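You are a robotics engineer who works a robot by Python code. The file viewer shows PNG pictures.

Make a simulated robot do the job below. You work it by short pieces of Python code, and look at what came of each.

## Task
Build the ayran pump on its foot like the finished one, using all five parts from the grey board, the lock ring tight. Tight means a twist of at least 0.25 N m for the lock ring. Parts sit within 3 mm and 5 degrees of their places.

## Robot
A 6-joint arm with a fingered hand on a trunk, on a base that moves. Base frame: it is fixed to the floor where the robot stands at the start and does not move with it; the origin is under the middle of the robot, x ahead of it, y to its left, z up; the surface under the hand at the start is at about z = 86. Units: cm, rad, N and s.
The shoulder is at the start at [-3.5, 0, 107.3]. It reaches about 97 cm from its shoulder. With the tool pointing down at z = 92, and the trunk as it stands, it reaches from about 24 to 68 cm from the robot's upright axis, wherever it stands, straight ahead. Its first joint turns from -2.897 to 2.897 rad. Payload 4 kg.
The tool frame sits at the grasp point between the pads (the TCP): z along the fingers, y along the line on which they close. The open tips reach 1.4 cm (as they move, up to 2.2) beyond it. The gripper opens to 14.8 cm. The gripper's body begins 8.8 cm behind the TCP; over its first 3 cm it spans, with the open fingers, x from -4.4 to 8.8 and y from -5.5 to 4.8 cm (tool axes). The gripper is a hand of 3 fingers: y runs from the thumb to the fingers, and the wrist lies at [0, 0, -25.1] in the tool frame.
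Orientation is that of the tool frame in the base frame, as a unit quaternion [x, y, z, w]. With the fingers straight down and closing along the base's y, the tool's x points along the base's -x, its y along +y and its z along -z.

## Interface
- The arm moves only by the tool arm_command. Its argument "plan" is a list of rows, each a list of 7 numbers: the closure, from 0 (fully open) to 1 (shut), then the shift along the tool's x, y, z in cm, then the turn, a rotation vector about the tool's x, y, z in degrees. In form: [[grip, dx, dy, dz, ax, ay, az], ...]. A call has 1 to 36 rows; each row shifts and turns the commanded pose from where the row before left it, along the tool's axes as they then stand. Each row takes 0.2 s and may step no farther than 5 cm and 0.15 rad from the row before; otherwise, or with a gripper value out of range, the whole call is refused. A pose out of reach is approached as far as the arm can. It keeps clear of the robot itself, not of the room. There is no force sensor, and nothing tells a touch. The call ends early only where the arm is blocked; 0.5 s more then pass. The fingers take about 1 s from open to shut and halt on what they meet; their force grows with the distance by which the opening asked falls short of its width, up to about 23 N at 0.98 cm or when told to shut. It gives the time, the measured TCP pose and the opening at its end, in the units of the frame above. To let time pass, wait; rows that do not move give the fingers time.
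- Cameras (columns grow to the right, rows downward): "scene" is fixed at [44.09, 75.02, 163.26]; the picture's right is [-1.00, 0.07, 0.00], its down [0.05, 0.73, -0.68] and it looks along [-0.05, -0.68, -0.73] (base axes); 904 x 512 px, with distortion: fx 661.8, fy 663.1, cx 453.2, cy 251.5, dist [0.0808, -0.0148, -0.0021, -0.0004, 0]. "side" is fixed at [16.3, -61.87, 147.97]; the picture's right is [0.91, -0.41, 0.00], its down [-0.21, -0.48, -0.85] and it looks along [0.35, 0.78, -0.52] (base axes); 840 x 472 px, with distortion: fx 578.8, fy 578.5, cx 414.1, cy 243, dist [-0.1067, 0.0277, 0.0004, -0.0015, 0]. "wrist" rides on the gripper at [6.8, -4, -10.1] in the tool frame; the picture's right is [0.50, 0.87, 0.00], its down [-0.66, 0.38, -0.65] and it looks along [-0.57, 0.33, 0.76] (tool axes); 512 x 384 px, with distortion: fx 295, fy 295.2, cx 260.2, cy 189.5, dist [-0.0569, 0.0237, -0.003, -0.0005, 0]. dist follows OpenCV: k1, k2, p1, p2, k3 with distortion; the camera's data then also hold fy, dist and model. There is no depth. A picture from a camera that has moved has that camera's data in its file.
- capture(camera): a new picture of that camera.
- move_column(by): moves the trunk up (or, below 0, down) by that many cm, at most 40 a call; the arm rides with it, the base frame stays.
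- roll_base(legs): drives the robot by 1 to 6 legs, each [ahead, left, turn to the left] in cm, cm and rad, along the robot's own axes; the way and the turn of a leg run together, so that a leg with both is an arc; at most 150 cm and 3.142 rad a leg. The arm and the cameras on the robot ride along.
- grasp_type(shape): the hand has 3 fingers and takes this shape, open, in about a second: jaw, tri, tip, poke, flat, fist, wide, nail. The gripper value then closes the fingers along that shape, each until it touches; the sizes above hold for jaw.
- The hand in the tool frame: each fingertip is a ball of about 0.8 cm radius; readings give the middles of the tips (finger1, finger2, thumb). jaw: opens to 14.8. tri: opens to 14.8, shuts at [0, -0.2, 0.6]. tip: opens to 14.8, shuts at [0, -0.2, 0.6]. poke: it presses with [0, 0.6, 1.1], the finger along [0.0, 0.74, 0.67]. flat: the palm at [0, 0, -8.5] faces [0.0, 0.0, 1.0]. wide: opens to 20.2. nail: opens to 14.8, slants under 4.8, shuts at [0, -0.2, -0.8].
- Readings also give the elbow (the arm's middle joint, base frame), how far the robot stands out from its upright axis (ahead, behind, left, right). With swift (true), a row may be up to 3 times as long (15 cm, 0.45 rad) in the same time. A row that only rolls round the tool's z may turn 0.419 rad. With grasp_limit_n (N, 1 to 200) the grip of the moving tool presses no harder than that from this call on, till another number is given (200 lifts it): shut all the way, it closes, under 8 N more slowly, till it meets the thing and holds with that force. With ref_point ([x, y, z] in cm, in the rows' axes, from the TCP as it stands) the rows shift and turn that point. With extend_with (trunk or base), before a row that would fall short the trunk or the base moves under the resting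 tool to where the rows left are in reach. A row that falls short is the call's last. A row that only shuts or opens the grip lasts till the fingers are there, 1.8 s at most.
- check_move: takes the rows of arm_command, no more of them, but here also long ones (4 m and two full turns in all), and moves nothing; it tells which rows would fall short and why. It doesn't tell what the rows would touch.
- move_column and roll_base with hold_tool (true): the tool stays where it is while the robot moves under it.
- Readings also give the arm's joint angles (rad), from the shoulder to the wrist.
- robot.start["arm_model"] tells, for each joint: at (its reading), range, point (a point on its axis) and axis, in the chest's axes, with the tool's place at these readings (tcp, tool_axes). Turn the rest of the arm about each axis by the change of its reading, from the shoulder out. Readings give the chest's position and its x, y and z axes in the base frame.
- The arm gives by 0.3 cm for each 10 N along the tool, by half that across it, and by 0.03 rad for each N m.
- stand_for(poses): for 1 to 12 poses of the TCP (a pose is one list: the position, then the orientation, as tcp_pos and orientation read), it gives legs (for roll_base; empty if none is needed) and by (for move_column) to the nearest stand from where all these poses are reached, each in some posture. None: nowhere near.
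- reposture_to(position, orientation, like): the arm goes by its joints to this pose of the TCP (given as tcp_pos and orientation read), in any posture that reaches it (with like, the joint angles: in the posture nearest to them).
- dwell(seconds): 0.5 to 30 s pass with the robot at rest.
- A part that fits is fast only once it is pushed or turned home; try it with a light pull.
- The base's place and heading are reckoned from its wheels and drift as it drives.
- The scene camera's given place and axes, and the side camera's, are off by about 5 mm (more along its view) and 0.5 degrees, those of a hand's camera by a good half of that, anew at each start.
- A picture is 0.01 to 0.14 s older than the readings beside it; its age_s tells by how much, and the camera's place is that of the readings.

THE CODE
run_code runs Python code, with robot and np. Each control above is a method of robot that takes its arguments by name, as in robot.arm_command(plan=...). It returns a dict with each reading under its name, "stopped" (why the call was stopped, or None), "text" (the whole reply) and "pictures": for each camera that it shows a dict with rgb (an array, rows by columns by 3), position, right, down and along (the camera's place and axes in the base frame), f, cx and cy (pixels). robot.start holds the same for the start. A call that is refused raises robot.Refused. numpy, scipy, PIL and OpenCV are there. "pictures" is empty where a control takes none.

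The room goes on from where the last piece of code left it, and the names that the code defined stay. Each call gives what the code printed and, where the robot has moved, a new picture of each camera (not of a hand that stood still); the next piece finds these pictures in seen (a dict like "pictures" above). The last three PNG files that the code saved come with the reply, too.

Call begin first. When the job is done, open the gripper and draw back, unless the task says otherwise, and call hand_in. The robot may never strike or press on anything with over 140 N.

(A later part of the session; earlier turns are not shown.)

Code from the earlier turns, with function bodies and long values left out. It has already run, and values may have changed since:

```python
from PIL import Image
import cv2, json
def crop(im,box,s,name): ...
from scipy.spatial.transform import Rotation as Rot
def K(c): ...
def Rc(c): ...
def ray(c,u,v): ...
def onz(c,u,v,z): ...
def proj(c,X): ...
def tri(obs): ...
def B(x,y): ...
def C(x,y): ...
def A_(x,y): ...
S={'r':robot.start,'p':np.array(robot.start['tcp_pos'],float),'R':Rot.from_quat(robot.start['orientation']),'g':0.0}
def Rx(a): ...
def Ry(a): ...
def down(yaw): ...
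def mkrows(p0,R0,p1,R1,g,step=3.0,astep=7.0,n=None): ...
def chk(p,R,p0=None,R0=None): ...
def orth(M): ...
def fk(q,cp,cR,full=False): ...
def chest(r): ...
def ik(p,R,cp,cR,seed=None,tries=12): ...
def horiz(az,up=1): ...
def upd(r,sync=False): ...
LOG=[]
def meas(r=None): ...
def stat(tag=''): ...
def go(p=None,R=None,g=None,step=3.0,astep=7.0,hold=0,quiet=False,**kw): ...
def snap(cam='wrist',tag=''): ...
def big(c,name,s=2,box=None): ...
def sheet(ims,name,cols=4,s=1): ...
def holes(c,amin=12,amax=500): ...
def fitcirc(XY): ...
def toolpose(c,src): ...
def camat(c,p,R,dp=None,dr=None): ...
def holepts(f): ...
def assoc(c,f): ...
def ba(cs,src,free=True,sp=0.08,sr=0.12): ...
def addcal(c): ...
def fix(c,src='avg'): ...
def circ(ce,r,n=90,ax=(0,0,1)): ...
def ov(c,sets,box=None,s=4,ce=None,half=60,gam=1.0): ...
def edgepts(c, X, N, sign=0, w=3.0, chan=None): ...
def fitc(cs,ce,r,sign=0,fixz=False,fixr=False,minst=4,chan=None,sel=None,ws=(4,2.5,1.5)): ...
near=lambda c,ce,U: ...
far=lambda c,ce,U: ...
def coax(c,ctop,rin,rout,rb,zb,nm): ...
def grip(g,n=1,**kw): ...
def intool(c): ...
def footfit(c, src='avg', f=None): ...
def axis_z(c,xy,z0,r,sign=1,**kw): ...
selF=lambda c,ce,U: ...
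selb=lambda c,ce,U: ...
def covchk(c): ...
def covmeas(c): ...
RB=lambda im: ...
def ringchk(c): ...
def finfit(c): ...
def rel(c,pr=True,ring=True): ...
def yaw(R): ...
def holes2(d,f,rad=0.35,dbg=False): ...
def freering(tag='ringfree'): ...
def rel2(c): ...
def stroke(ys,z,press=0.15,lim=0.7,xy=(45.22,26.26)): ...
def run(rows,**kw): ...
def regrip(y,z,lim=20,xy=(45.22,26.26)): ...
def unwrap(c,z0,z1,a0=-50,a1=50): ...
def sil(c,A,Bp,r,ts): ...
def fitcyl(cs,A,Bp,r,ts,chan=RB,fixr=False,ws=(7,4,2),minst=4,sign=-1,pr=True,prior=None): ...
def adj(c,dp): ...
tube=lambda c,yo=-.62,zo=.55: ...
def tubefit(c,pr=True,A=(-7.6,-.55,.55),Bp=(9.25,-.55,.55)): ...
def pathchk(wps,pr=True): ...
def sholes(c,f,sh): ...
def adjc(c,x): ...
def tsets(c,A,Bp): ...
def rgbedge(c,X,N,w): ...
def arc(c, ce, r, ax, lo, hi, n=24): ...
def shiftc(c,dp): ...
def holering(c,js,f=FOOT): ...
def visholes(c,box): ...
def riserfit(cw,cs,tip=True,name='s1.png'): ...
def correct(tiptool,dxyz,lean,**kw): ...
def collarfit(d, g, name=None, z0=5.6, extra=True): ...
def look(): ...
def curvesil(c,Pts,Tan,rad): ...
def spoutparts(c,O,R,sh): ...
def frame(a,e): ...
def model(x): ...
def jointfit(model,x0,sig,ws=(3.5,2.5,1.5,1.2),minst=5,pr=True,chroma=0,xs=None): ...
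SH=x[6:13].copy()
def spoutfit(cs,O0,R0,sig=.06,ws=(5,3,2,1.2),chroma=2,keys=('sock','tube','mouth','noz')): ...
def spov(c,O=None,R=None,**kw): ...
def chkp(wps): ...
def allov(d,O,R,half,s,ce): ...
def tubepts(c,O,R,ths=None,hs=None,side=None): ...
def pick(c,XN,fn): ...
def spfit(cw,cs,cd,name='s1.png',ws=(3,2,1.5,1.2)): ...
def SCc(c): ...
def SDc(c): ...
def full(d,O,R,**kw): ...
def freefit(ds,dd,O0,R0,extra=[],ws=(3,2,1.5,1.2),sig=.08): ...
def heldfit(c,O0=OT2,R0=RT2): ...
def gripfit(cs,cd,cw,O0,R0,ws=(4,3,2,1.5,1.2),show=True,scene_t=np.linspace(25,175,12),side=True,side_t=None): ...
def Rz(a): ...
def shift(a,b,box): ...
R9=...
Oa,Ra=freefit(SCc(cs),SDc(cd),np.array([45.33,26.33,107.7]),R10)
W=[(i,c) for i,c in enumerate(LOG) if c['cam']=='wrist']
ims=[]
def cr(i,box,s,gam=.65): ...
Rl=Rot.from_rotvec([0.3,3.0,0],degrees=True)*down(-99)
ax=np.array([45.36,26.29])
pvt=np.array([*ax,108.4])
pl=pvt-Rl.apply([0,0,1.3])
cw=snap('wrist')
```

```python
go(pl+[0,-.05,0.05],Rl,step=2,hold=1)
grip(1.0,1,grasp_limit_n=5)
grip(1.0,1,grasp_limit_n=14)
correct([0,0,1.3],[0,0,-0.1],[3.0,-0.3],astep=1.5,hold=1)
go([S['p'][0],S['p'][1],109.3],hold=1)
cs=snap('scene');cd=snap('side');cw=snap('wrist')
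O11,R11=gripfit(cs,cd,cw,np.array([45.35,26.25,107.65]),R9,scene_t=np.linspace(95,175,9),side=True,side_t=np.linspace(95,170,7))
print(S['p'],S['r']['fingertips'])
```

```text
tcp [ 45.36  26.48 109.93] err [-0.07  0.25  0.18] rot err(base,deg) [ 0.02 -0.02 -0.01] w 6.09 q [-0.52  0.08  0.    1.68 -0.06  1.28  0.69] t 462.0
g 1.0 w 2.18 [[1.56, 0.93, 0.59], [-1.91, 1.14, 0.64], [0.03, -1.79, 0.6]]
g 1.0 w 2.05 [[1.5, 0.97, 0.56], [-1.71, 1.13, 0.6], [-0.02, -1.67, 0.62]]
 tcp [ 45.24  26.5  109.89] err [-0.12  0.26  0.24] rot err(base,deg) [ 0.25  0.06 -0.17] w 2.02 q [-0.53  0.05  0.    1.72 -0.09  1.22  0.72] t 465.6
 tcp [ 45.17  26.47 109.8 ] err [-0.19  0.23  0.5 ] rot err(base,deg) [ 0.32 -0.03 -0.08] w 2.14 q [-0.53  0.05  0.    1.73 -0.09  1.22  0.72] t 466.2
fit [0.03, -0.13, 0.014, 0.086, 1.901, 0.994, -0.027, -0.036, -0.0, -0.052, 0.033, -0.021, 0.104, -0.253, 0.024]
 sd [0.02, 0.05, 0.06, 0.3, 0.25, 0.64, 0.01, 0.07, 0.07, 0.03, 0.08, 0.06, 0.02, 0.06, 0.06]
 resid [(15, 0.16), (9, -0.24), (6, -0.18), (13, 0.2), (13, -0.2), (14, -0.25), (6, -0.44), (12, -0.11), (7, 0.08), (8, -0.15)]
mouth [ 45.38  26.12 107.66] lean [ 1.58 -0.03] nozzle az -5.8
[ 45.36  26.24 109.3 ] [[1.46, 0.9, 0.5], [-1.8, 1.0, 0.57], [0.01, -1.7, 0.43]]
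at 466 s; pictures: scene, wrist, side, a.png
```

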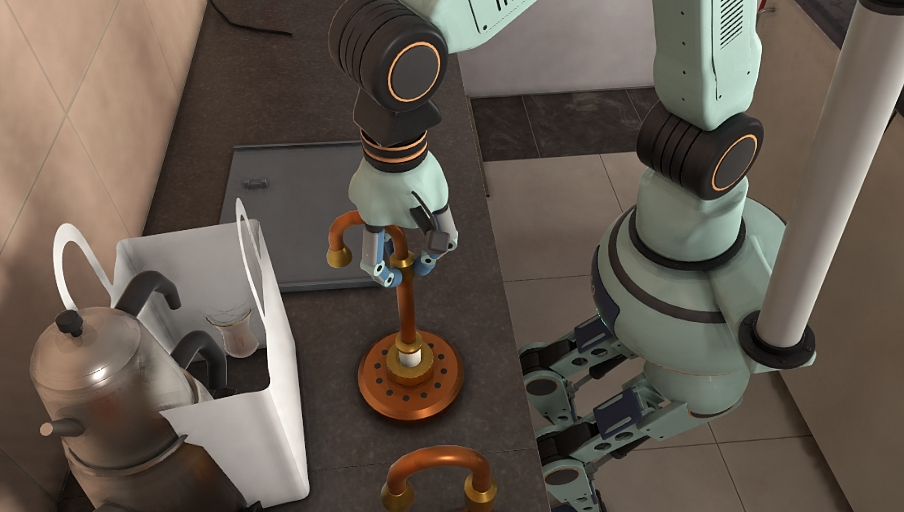

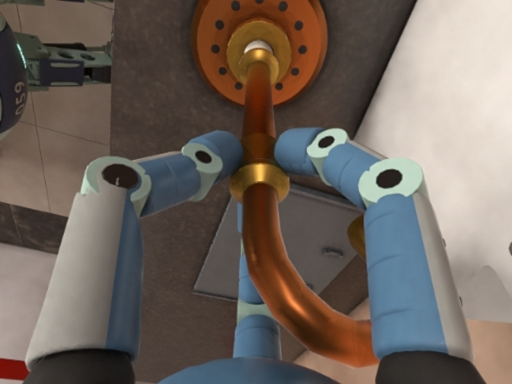

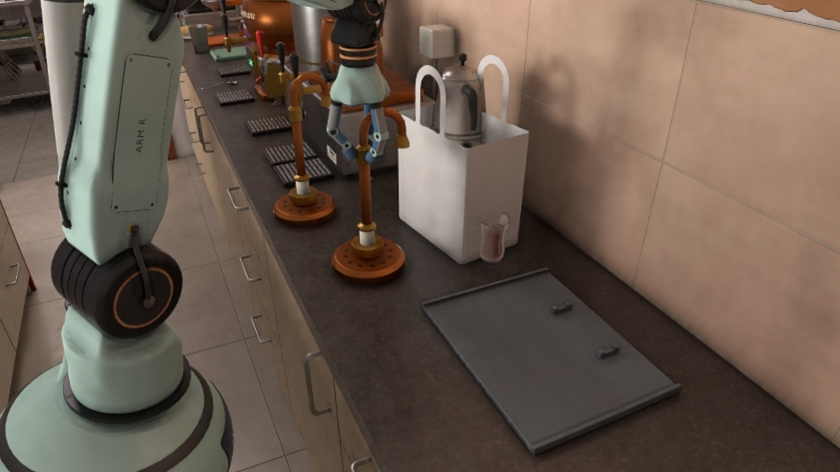

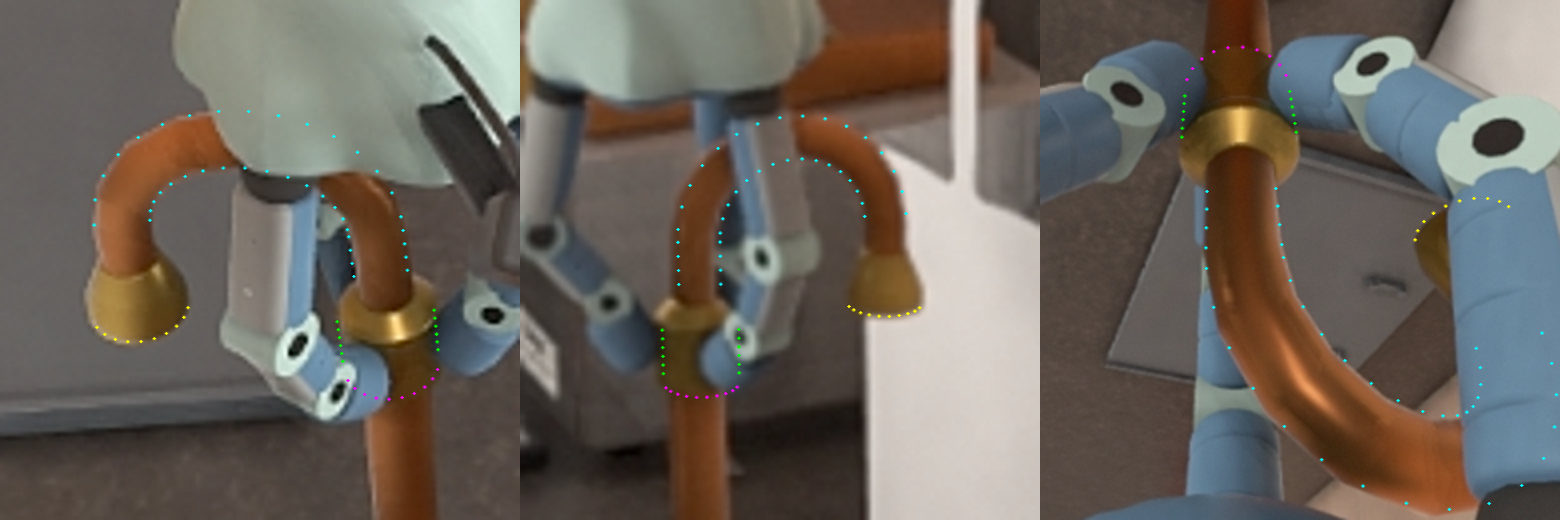

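```python
correct([0,0,1.3],[0,0,0.05],[1.4,-0.1],astep=1.5,hold=0)
PV=S['p']+S['R'].apply([0,0,1.3]);RS=S['R'];print(PV)
def sw(a,**kw):
    R=Rz(a)*RS;go(PV-R.apply([0,0,1.3]),R,astep=4,**kw)
def nozx(c):
    im=c['rgb'].astype(float);row=im[222:242,335:375].mean(0);y=row[:,0]-row[:,2];k=np.where(y>35)[0];return 335+k[0] if len(k) else None
ims=[];c=snap('wrist');print(0,nozx(c));ims.append(c['rgb'][100:384,200:420])
for a in (-12,-24,-36,-48):
    sw(a);c=snap('wrist');print(a,nozx(c));ims.append(c['rgb'][100:384,200:420])
    p,R=meas()
    if abs((R*S['R'].inv()).as_rotvec(degrees=True)[2])>0.8: break
sheet(ims,'a.png',5,1.4)
```

```text
tcp [ 45.12  26.47 109.79] err [-0.21  0.23  0.44] rot err(base,deg) [ 0.41  0.16 -0.08] w 2.15 q [-0.54  0.04  0.    1.74 -0.1   1.2   0.73] t 466.7
[ 45.36  26.24 108.05]
0 351
 tcp [ 45.19  26.31 109.68] err [-0.14  0.06  0.33] rot err(base,deg) [ 0.09 -0.24  0.23] w 2.16 q [-0.55  0.04  0.    1.74 -0.11  1.2   0.94] t 467.6
-12 None
 tcp [ 45.23  26.35 109.66] err [-0.1   0.1   0.31] rot err(base,deg) [0.02 0.25 0.64] w 2.16 q [-0.55  0.05  0.    1.73 -0.11  1.21  1.15] t 468.6
-24 None
 tcp [ 45.32  26.61 109.64] err [-0.02  0.35  0.29] rot err(base,deg) [0.31 0.09 0.8 ] w 2.16 q [-0.55  0.05  0.    1.73 -0.11  1.21  1.35] t 469.6
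-36 None
 tcp [ 45.39  26.38 109.59] err [0.05 0.11 0.24] rot err(base,deg) [ 0.2  -0.11  1.08] w 2.12 q [-0.55  0.05  0.    1.73 -0.12  1.21  1.56] t 470.7
-48 None
at 471 s; pictures: scene, wrist, side, a.png
```

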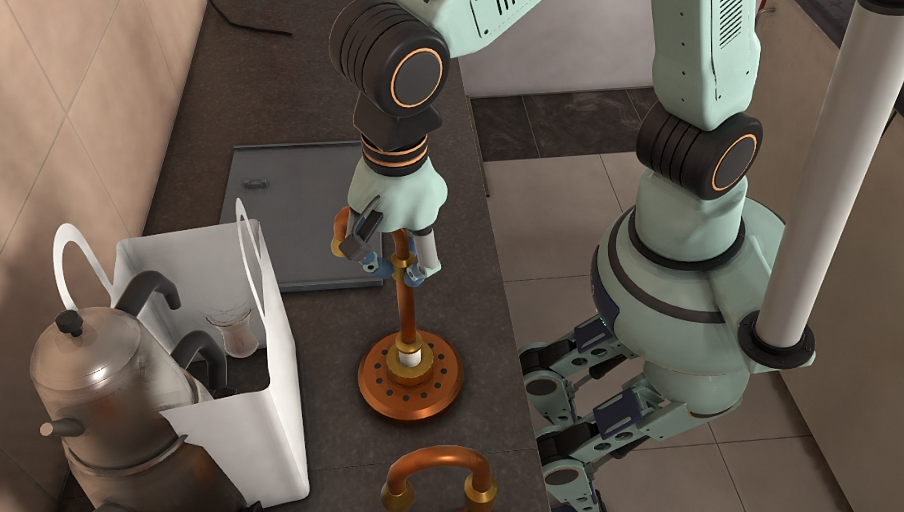

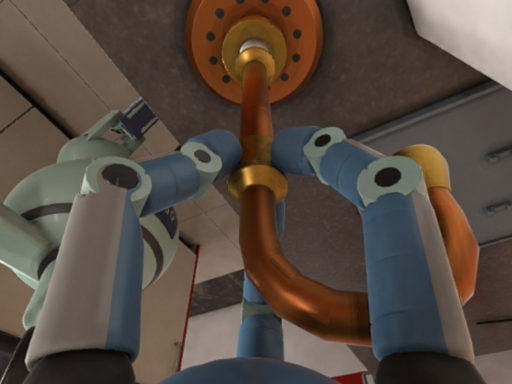

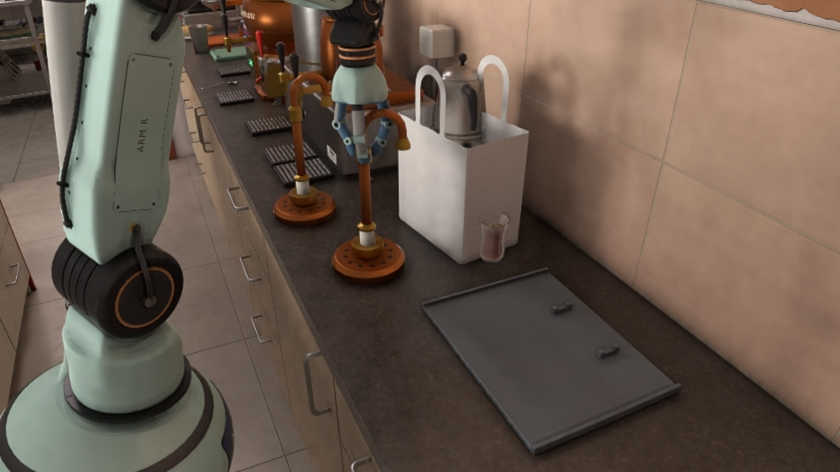

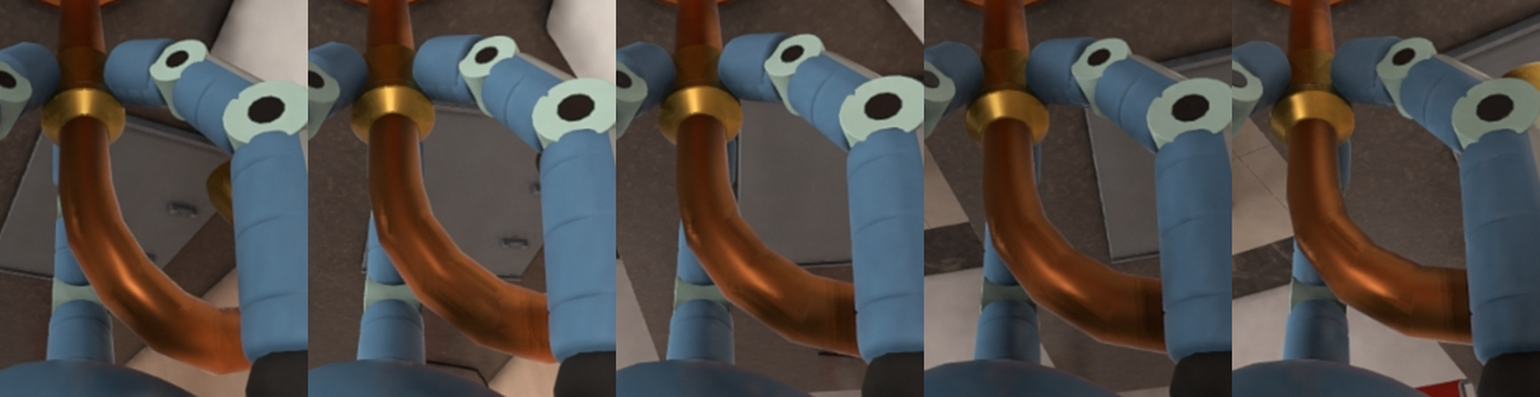

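```python
sw(-45,quiet=True)
go(S['p']+[0,0,0.15],quiet=True)
grip(0.8,1);grip(0.62,1)
PV=PV+[0,0,.15]
sw(-12)
cs=snap('scene');cd=snap('side');cw=snap('wrist')
O12,R12=gripfit(cs,cd,cw,np.array([45.35,26.25,107.65]),Rz(-8)*R9,scene_t=np.linspace(95,175,9),side=True,side_t=np.linspace(95,170,7),ws=(5,4,3,2,1.5,1.2))
```

```text
g 0.8 w 2.72 [[1.77, 0.94, 0.45], [-1.85, 1.33, 0.6], [0.0, -2.07, 0.63]]
g 0.62 w 5.64 [[3.07, 1.75, 0.49], [-3.07, 1.83, 0.66], [-0.02, -3.64, 0.59]]
 tcp [ 45.43  26.38 109.64] err [0.1  0.13 0.14] rot err(base,deg) [ 0.44 -0.14  0.07] w 5.62 q [-0.55  0.04  0.    1.75 -0.11  1.19  0.94] t 475.3
fit [0.001, -0.125, 0.011, -0.84, 0.316, -5.775, -0.023, -0.065, 0.057, -0.046, 0.049, 0.027, -0.045, -0.263, -0.146]
 sd [0.02, 0.05, 0.08, 0.34, 0.28, 0.5, 0.01, 0.1, 0.09, 0.04, 0.09, 0.07, 0.01, 0.06, 0.09]
 resid [(13, 0.08), (4, -0.05), (6, -0.14), (14, 0.31), (14, -0.1), (13, -0.19), (6, -0.02), (14, -0.13), (8, 0.01), (9, -0.12)]
mouth [ 45.35  26.13 107.66] lean [0.06 0.95] nozzle az -20.5
at 475 s; pictures: scene, wrist, side, a.png
```

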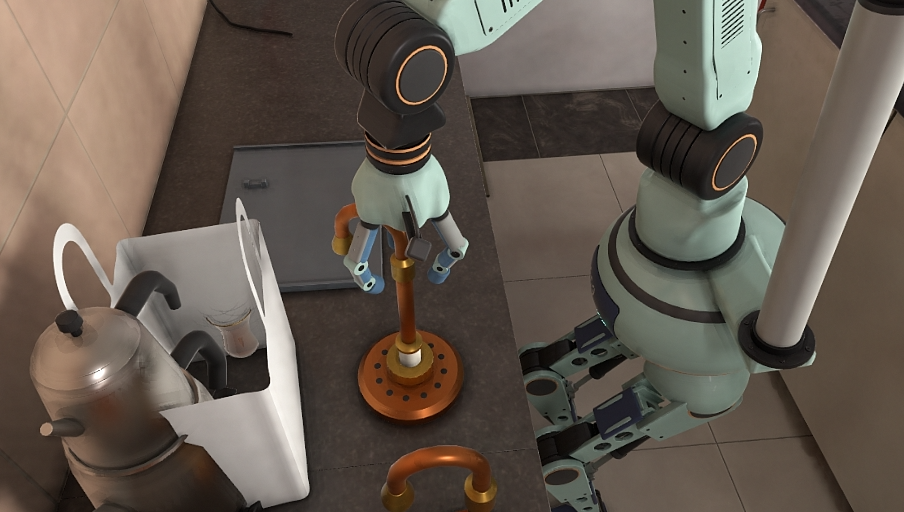

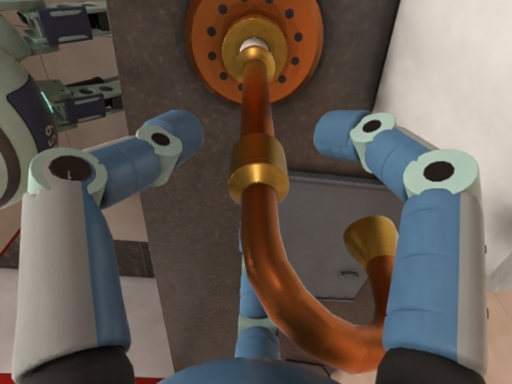

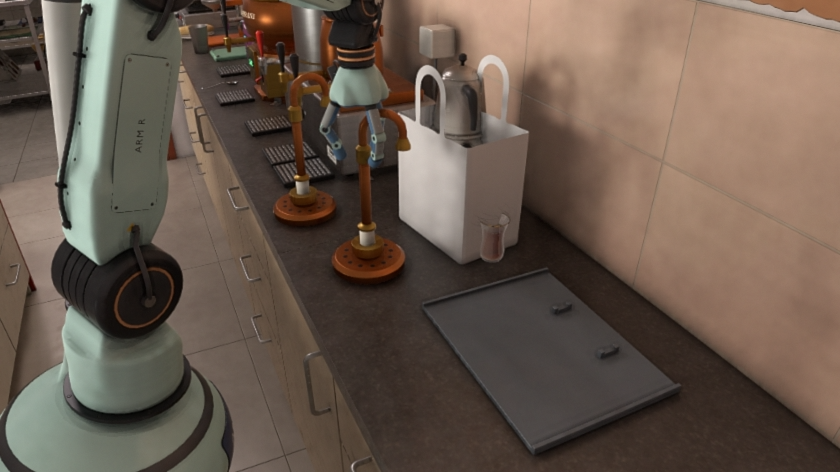

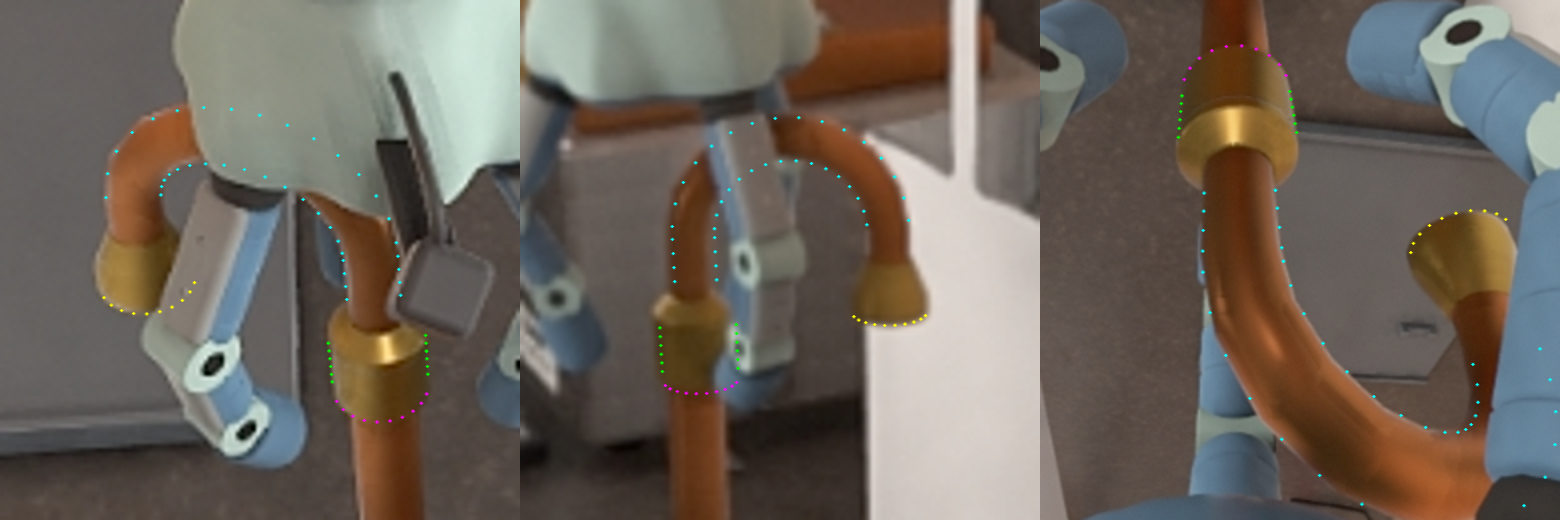

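```python
idx=[i for i,c in enumerate(LOG) if i>254]
for i in idx: print(i,LOG[i]['cam'],round(yaw(LOG[i]['R']),1),end=' | ')
print()
def wfit(c,az0,ths=np.linspace(5,70,10)):
    t=shiftc(fix(c),0);O0=np.array([45.33,26.38,107.7]);best=None
    def model(x):
        O=O0+x[:3];R=Rot.from_rotvec([x[3],x[4],0],degrees=True)*Rz(az0+x[5]);a=R.apply([0,0,1])
        return [(t,*tubepts(t,O,R,hs=[4.0,4.4,4.8]),1),(t,*tubepts(t,O,R,ths),1),(t,*arc(t,O,1.31,a,-40,40,8),1),(t,*sil(t,O,O+2.3*a,1.31,[.85,.95,1.05]),1)]
    x=jointfit(model,np.zeros(6),np.r_[.2,.2,.15,.6,.6,8],ws=(7,5,4,3,2,1.5),pr=False)
    return x,ov(t,[m[1] for m in model(x)],box=(200,110,420,384),s=1,gam=.8)
W=[i for i in idx if LOG[i]['cam']=='wrist'][2:]
ims=[]
for i,a0 in zip(W,(-6,-9,-13,-17,-20,-20)):
    x,im=wfit(LOG[i],a0);ims.append(im);print(i,'hand',round(yaw(LOG[i]['R']),1),'az %.1f'%(a0+x[5]),x[:5].round(2))
sheet(ims,'a.png',6,1.2)
csA=[c for c in LOG[255:] if c['cam']=='scene'][0]
print('foot',shift(csA,cs,(355,360,470,425)),'ring',shift(csA,cs,(384,345,436,388)))
d=np.abs(csA['rgb'].astype(int)-cs['rgb'].astype(int)).sum(2)[300:430,345:475]
sheet([ov(csA,[],box=(345,300,475,430),s=4,gam=.7),ov(cs,[],box=(345,300,475,430),s=4,gam=.7),cv2.resize(np.dstack([np.clip(d*3,0,255).astype(np.uint8)]*3),(520,520))],'b.png',3)
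```

```text
255 wrist -99.0 | 256 scene -99.0 | 257 side -99.0 | 258 scene -99.1 | 259 side -99.1 | 260 wrist -99.1 | 261 wrist -99.1 | 262 wrist -110.8 | 263 wrist -122.4 | 264 wrist -134.2 | 265 wrist -145.9 | 266 scene -110.9 | 267 side -110.9 | 268 wrist -110.9 | 
261 hand -99.1 az -9.7 [-0.05 -0.1  -0.08 -1.46 -0.07]
262 hand -110.8 az -8.8 [ 0.01 -0.13 -0.18  0.34  0.55]
263 hand -122.4 az -10.3 [-0.03 -0.16 -0.17  1.02  0.6 ]
264 hand -134.2 az -17.9 [ 0.03  0.01 -0.07  0.12  0.19]
265 hand -145.9 az -22.1 [-0.04 -0.15 -0.16 -0.21  0.16]
268 hand -110.9 az -23.3 [ 0.07 -0.04  0.02 -1.37  0.03]
foot [-0.01 -0.01] ring [-0.01 -0.06]
at 475 s; pictures: a.png, b.png
```

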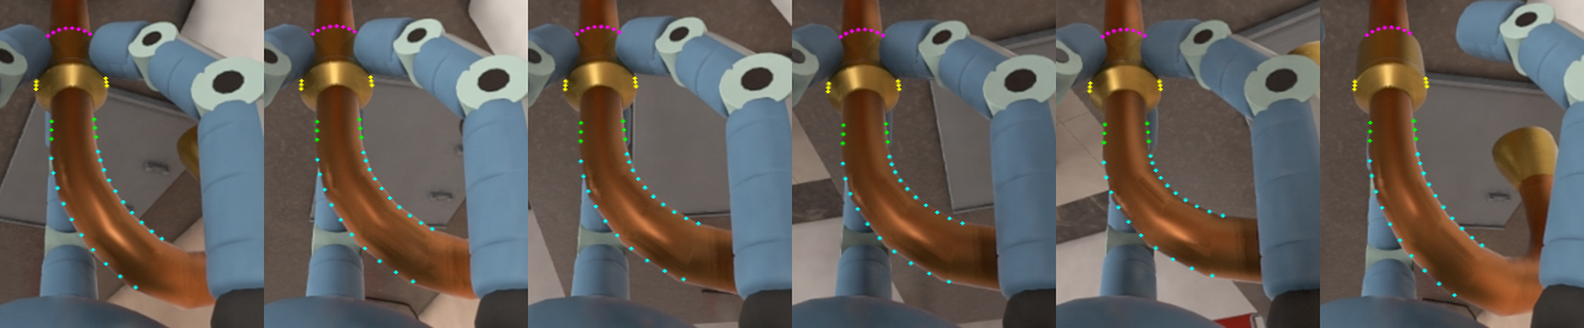

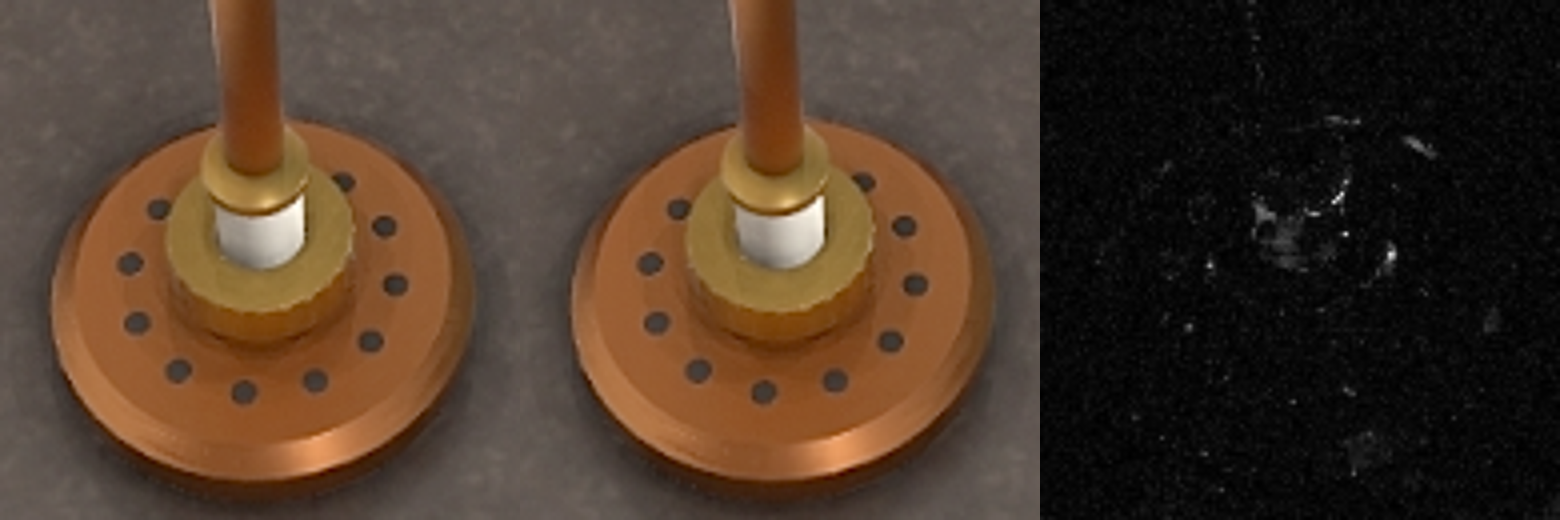

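```python
xy=S['p'][:2].copy()
go([*xy,116],step=2,quiet=True)
go([*xy,126],step=3,quiet=True)
go([38,16,128],down(-100),g=0.6,step=4)
cs=snap('scene');cd=snap('side')
Ob,Rb_=freefit(SCc(cs),SDc(cd),np.array([45.33,26.33,107.7]),Rz(-21))
csB,cdB=LOG[252],LOG[253];print(csB['cam'],cdB['cam'])
def dif(a,b,box,s,k=4):
    d=np.abs(a['rgb'].astype(int)-b['rgb'].astype(int)).sum(2)[box[1]:box[3],box[0]:box[2]]
    return [ov(a,[],box=box,s=s,gam=.8),ov(b,[],box=box,s=s,gam=.8),cv2.resize(np.dstack([np.clip(d*k,0,255).astype(np.uint8)]*3),None,fx=s,fy=s)]
sheet(dif(csB,cs,(378,322,443,387),8)+dif(cdB,cd,(342,213,394,265),10),'b.png',3)
ce=(Ob+[3,0,4])[None]
sheet([full(SCc(cs),Ob,Rb_,ce=ce,half=65,s=6),full(SDc(cd),Ob,Rb_,ce=ce,half=39,s=10)],'a.png',2)
```

```text
tcp [ 37.7   15.88 128.27] err [-0.3  -0.12  0.27] rot err(base,deg) [0.5  0.12 0.02] w 5.82 q [-0.39 -0.25  0.    1.53 -0.06  1.71  0.56] t 478.9
fit [0.012, -0.082, -0.02, -0.617, -0.199, 0.506, -0.027, -0.048, -0.018, 0.017, 0.118, 0.018]
 sd [0.02, 0.07, 0.08, 0.39, 0.24, 0.35, 0.01, 0.08, 0.07, 0.05, 0.14, 0.07]
 resid [(9, 0.26), (5, -0.14), (7, 0.18), (6, -0.15), (14, -0.21), (10, -0.24), (4, -0.27), (7, -0.36), (3, -0.3), (15, -0.36), (19, -0.03), (16, 0.25)]
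mouth [ 45.34  26.25 107.68] lean [-0.2   0.62] nozzle az -20.5
scene side
at 479 s; pictures: scene, wrist, side, b.png, a.png
```

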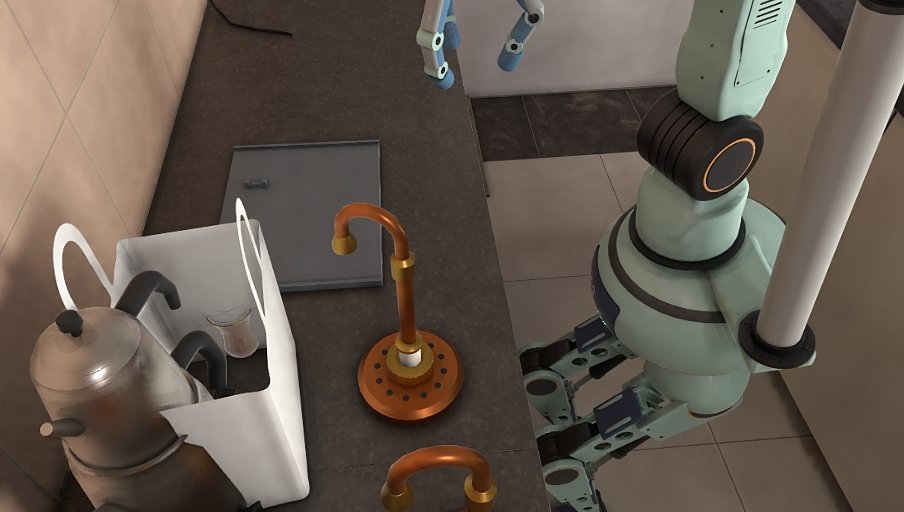

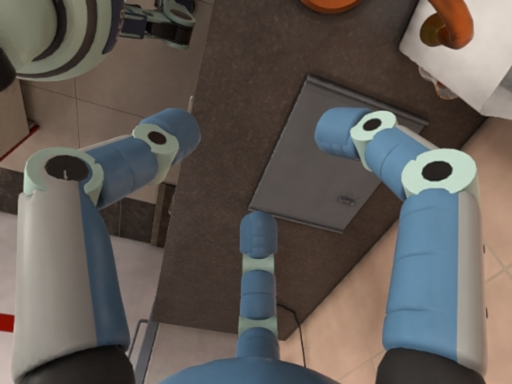

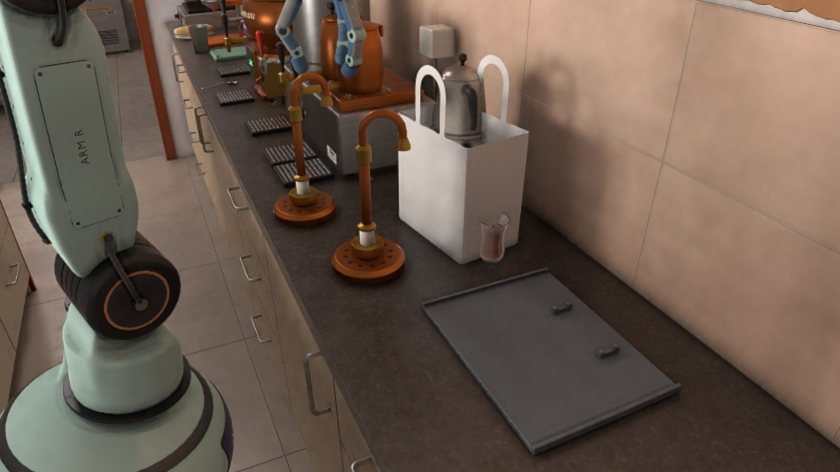

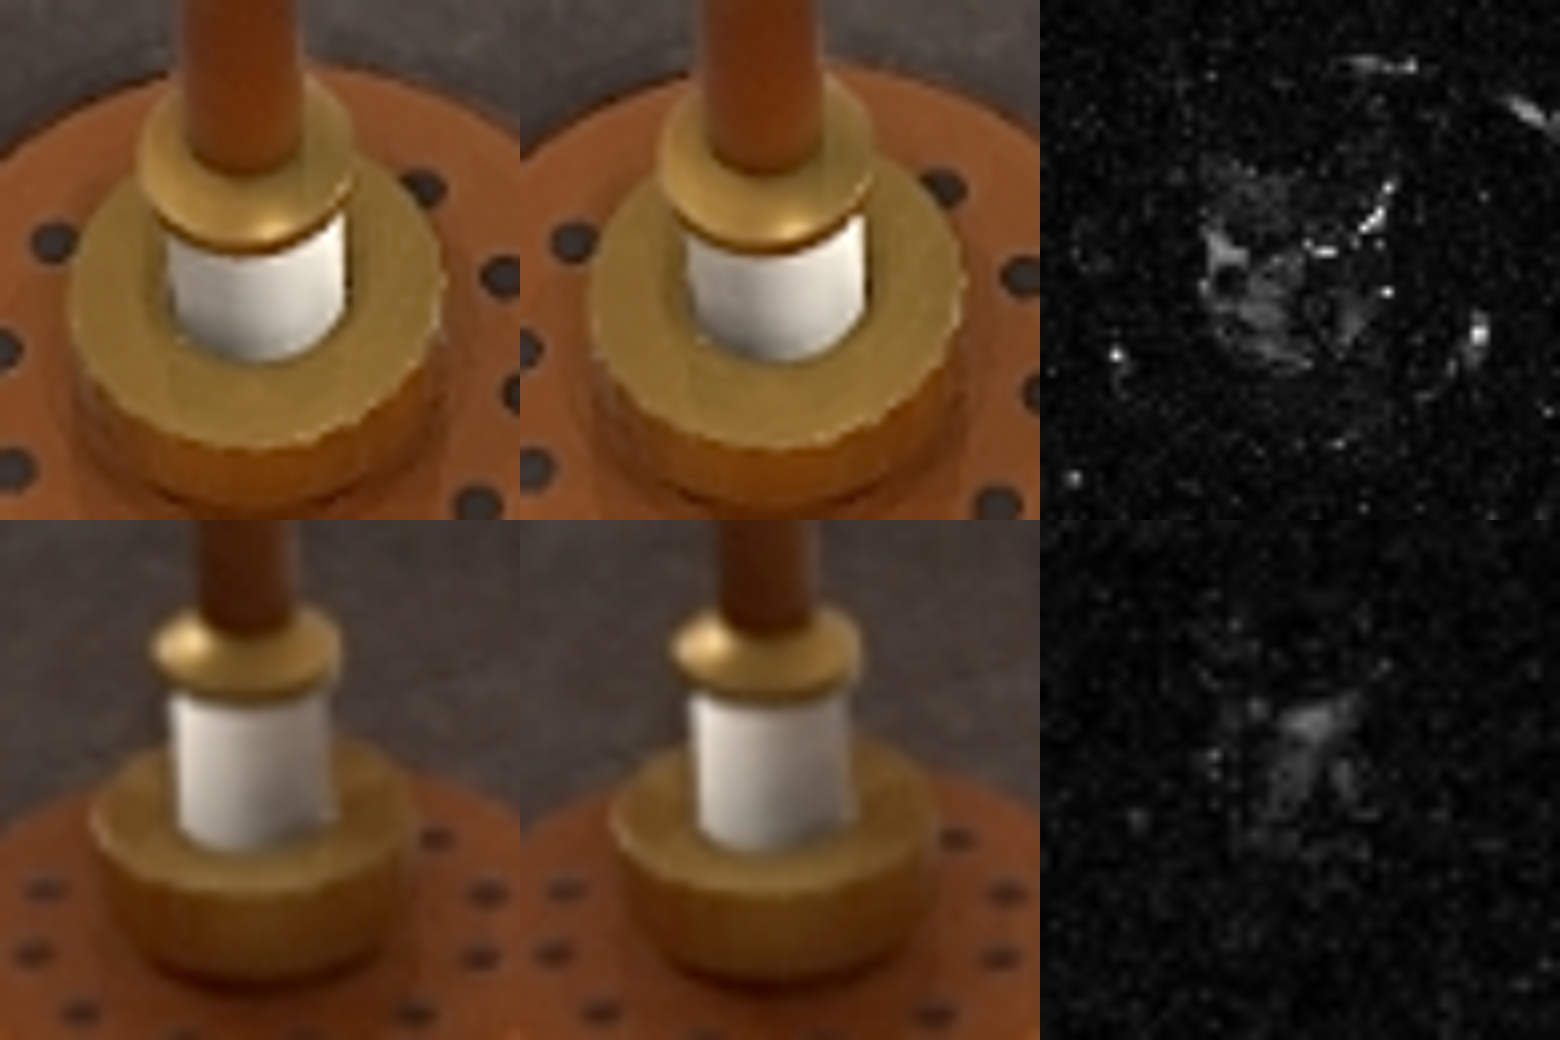

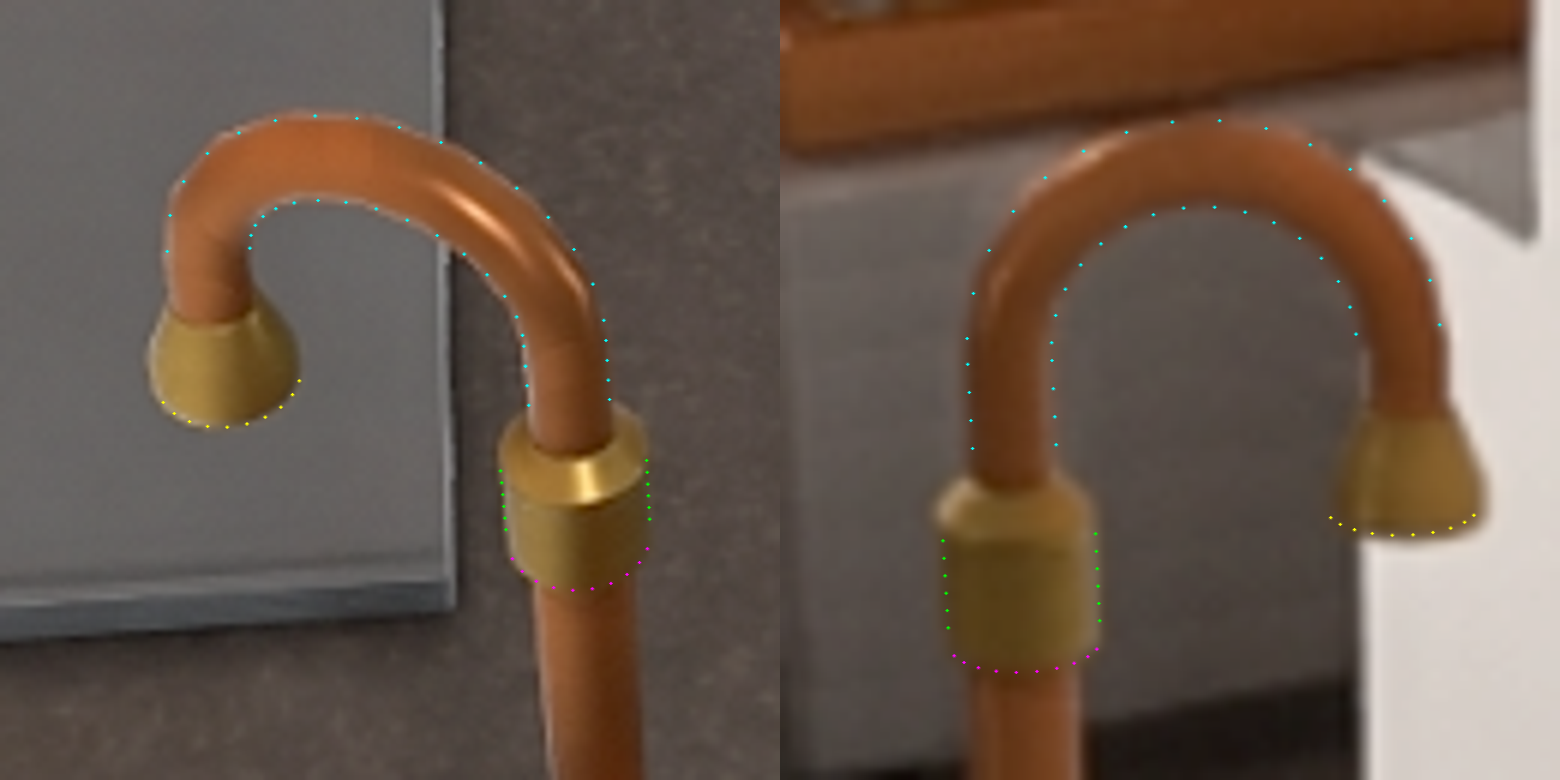

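```python
csC,cdC=cs,cd
Rl=down(-111);ax=np.array([45.36,26.27])
go([*ax,126],Rl,step=4,quiet=True)
go([*ax,117],Rl,step=3,quiet=True)
go([*ax,109.7],Rl,step=2,hold=1)
cw=snap('wrist')
x,im=wfit(cw,-22);print('az',-22+x[5],x[:5].round(2))
t=intool(cw);p,R=toolpose(cw,'avg');print('socket in tool',R.inv().apply(np.array([45.33,26.38,108.9])+x[:3]-p))
sheet([im],'a.png',1,2)
```

```text
tcp [ 45.25  26.2  109.83] err [-0.11 -0.07  0.13] rot err(base,deg) [-0.13  0.19  0.13] w 5.82 q [-0.53  0.05  0.    1.72 -0.09  1.23  0.92] t 482.5
az -23.160829045055127 [-0.07 -0.06  0.01 -1.2   0.2 ]
socket in tool [ 0.09 -0.13  0.92]
at 483 s; pictures: scene, wrist, side, a.png
```

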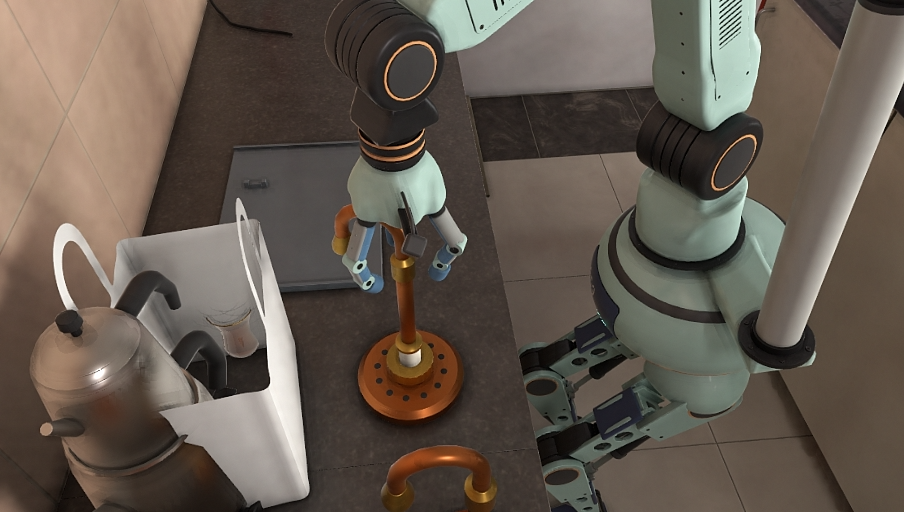

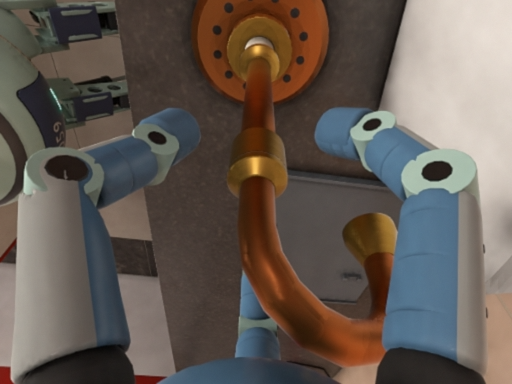

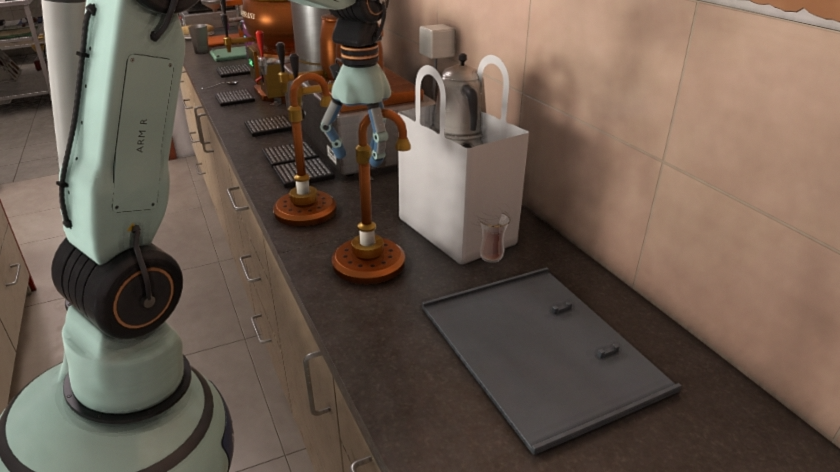

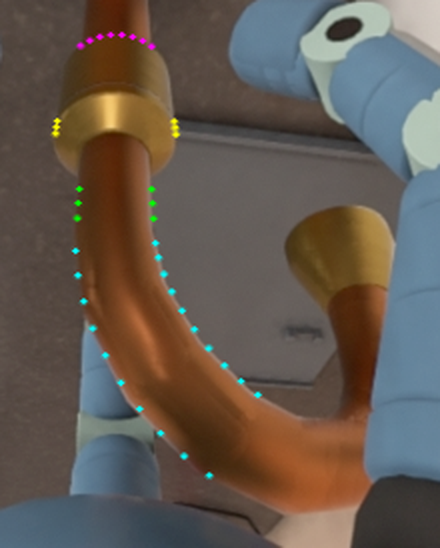

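```python
go(S['p']+[0,0.05,0],quiet=True)
grip(1.0,1,grasp_limit_n=5);grip(1.0,1,grasp_limit_n=20);stat()
PV=S['p']+S['R'].apply([0,0,1.3]);RS=S['R'];azc=-23
for a in (4,8,12):
    sw(a);c=snap('wrist');x,im=wfit(c,azc);azc+=x[5];print(a,'az %.1f'%azc)
    p,R=meas()
    if abs((R*S['R'].inv()).as_rotvec(degrees=True)[2])>0.9: break
cs=snap('scene');cd=snap('side');cw=snap('wrist')
O13,R13=gripfit(cs,cd,cw,np.array([45.35,26.25,107.65]),Rz(azc+2.5),scene_t=np.linspace(95,175,9),side=True,side_t=np.linspace(95,170,7),ws=(5,4,3,2,1.5,1.2))
```

```text
g 1.0 w 2.4 [[1.58, 0.93, 0.61], [-1.79, 1.04, 0.54], [0.05, -1.93, 0.6]]
g 1.0 w 2.28 [[1.41, 0.86, 0.56], [-1.71, 0.94, 0.56], [-0.02, -1.8, 0.59]]
 tcp [ 45.28  26.42 109.77] err [-0.08  0.1   0.07] rot err(base,deg) [-0.13  0.19  0.13] w 2.28 q [-0.54  0.06  0.    1.72 -0.09  1.23  0.92] t 485.4
 tcp [ 45.37  26.44 109.77] err [0.01 0.12 0.07] rot err(base,deg) [-0.07  0.09  0.01] w 2.26 q [-0.54  0.06  0.    1.72 -0.09  1.23  0.86] t 486.5
4 az -22.6
 tcp [ 45.35  26.42 109.74] err [-0.01  0.1   0.04] rot err(base,deg) [ 0.11  0.23 -0.16] w 2.28 q [-0.53  0.06  0.    1.72 -0.09  1.23  0.79] t 487.2
8 az -22.8
 tcp [ 45.34  26.44 109.76] err [-0.02  0.12  0.06] rot err(base,deg) [0.1  0.24 0.08] w 2.26 q [-0.53  0.06  0.    1.72 -0.09  1.23  0.71] t 487.8
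12 az -21.6
fit [0.033, -0.103, -0.006, -0.821, -0.227, -1.387, -0.023, -0.037, 0.034, -0.044, 0.057, 0.038, 0.064, -0.229, -0.113]
 sd [0.02, 0.05, 0.08, 0.29, 0.27, 0.45, 0.01, 0.08, 0.07, 0.04, 0.1, 0.07, 0.02, 0.05, 0.09]
 resid [(12, 0.14), (9, 0.05), (6, -0.14), (12, 0.32), (13, -0.07), (14, -0.23), (6, -0.19), (12, -0.06), (8, 0.01), (9, -0.0)]
mouth [ 45.38  26.15 107.64] lean [-0.22  0.82] nozzle az -20.5
at 488 s; pictures: scene, wrist, side, a.png
```

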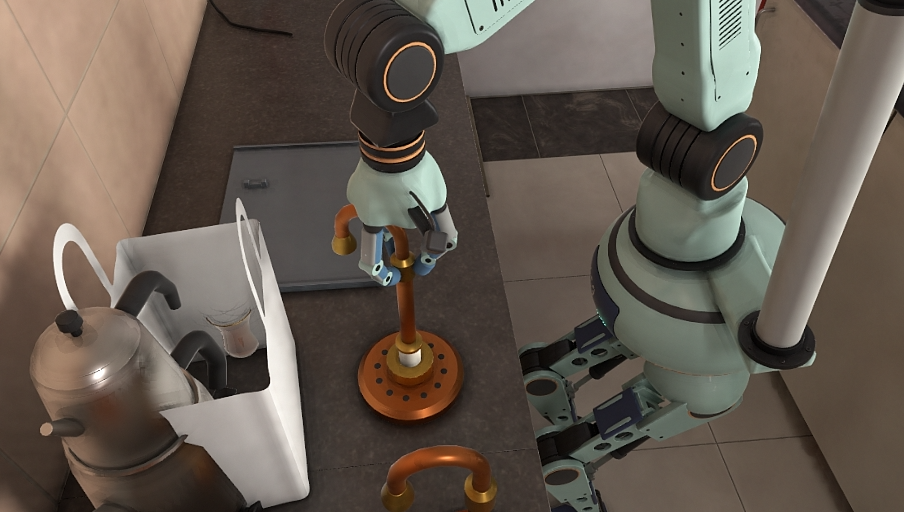

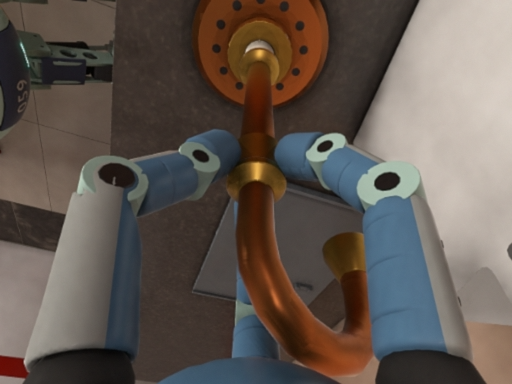

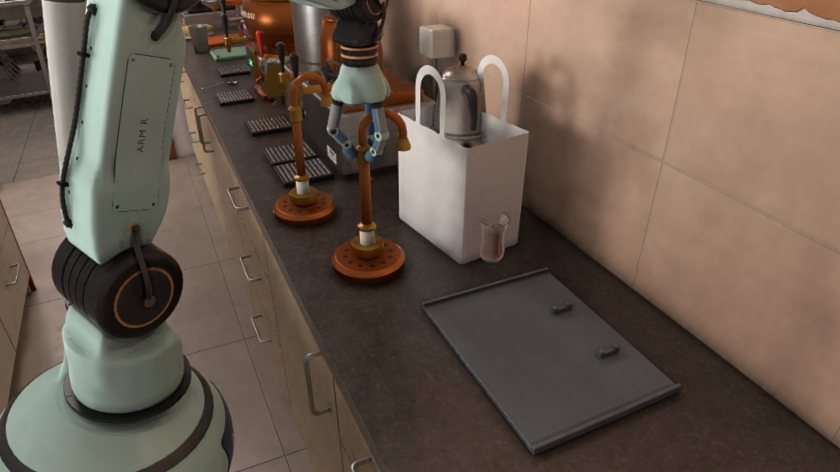

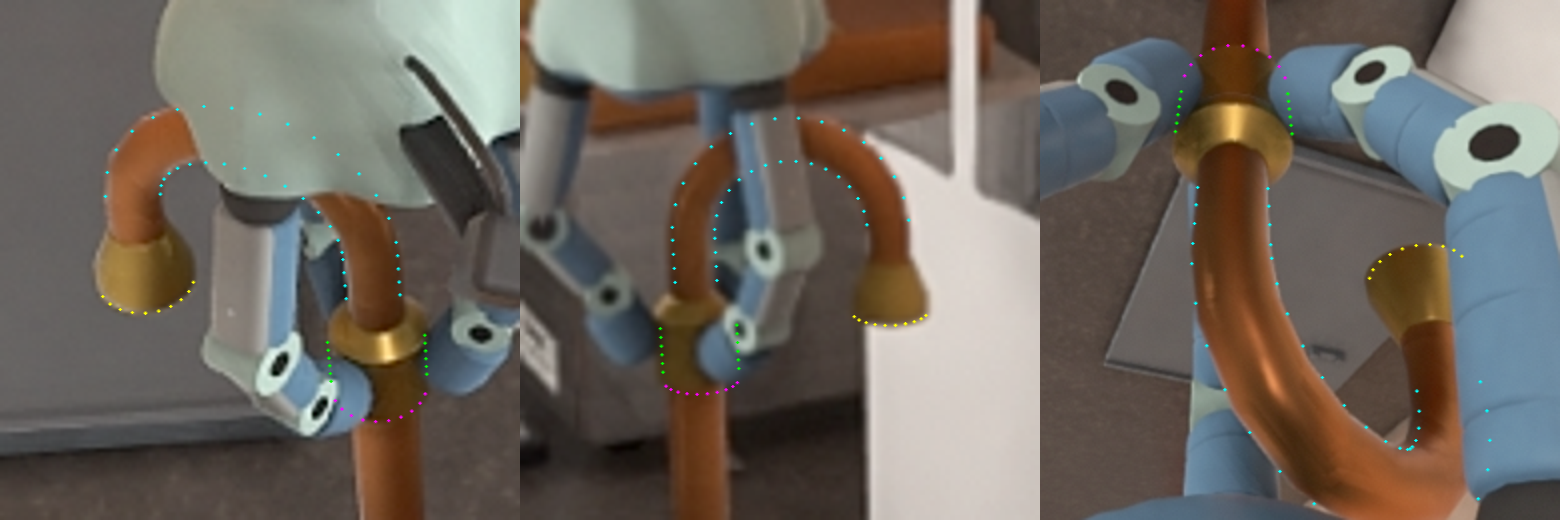

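```python
def saz(cs,az0):
    s=shiftc(SCc(cs),np.array([-0.027,-0.048,-0.018]))
    def model(x):
        R=Rz(x[0]+az0)*Rz(20.5)*Rb_;a=R.apply([0,0,1]);e=R.apply([1,0,0]);NZ=Ob+2*SH[4]*e+SH[5]*a
        return [(s,*tubepts(s,Ob,R,np.linspace(115,175,7)),1),(s,*arc(s,NZ,1.3,a,-60,60,9),1)]
    return az0+jointfit(model,np.zeros(1),np.array([10.]),ws=(5,4,3,2,1.5),pr=False)[0]
azs=saz(cs,-20);print(azs)
a=12
while a<40:
    a+=4 if azs<-14 else 2
    sw(a);cs=snap('scene');azs=saz(cs,azs+1.5);print(a,'az %.1f'%azs,S['r']['fingertips'])
    p,R=meas()
    if abs((R*S['R'].inv()).as_rotvec(degrees=True)[2])>1.1 or azs>-10.3: break
print('ring',shift(csC,cs,(384,362,436,388)))
```

```text
-20.73249661882604
 tcp [ 45.34  26.44 109.76] err [-0.02  0.12  0.06] rot err(base,deg) [0.33 0.15 0.06] w 2.26 q [-0.53  0.05  0.    1.72 -0.09  1.22  0.64] t 488.4
16 az -19.6 [[1.35, 1.06, 0.55], [-1.76, 0.82, 0.51], [0.02, -1.76, 0.48]]
 tcp [ 45.32  26.42 109.77] err [-0.04  0.1   0.07] rot err(base,deg) [ 0.25  0.24 -0.3 ] w 2.25 q [-0.53  0.05  0.    1.72 -0.08  1.22  0.58] t 489.0
20 az -18.3 [[1.35, 1.06, 0.55], [-1.76, 0.82, 0.51], [0.02, -1.76, 0.48]]
 tcp [ 45.2   26.38 109.98] err [-0.16  0.06  0.28] rot err(base,deg) [0.23 0.41 0.08] w 2.19 q [-0.53  0.05  0.    1.72 -0.08  1.23  0.5 ] t 489.7
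24 az -14.5 [[1.89, 0.15, 0.54], [-1.18, 1.47, 0.37], [-0.06, -1.7, 0.58]]
 tcp [ 45.13  26.48 110.06] err [-0.23  0.16  0.36] rot err(base,deg) [0.23 0.26 0.22] w 2.23 q [-0.53  0.05  0.    1.72 -0.09  1.23  0.43] t 490.4
28 az -14.9 [[1.47, 0.65, 0.48], [-1.68, 1.24, 0.55], [-0.06, -1.7, 0.58]]
 tcp [ 45.12  26.52 110.04] err [-0.24  0.2   0.34] rot err(base,deg) [ 0.25 -0.06  0.2 ] w 2.26 q [-0.53  0.05  0.    1.72 -0.09  1.22  0.36] t 491.1
32 az -13.0 [[1.43, 0.58, 0.48], [-1.81, 1.06, 0.53], [-0.06, -1.7, 0.58]]
 tcp [ 45.1   26.59 109.88] err [-0.26  0.27  0.18] rot err(base,deg) [0.46 0.22 0.16] w 2.23 q [-0.53  0.05  0.    1.72 -0.08  1.22  0.33] t 491.6
34 az -10.2 [[1.45, 0.64, 0.53], [-1.81, 1.0, 0.43], [-0.06, -1.7, 0.58]]
ring [-0.01  0.01]
at 492 s; pictures: scene, wrist, side
```

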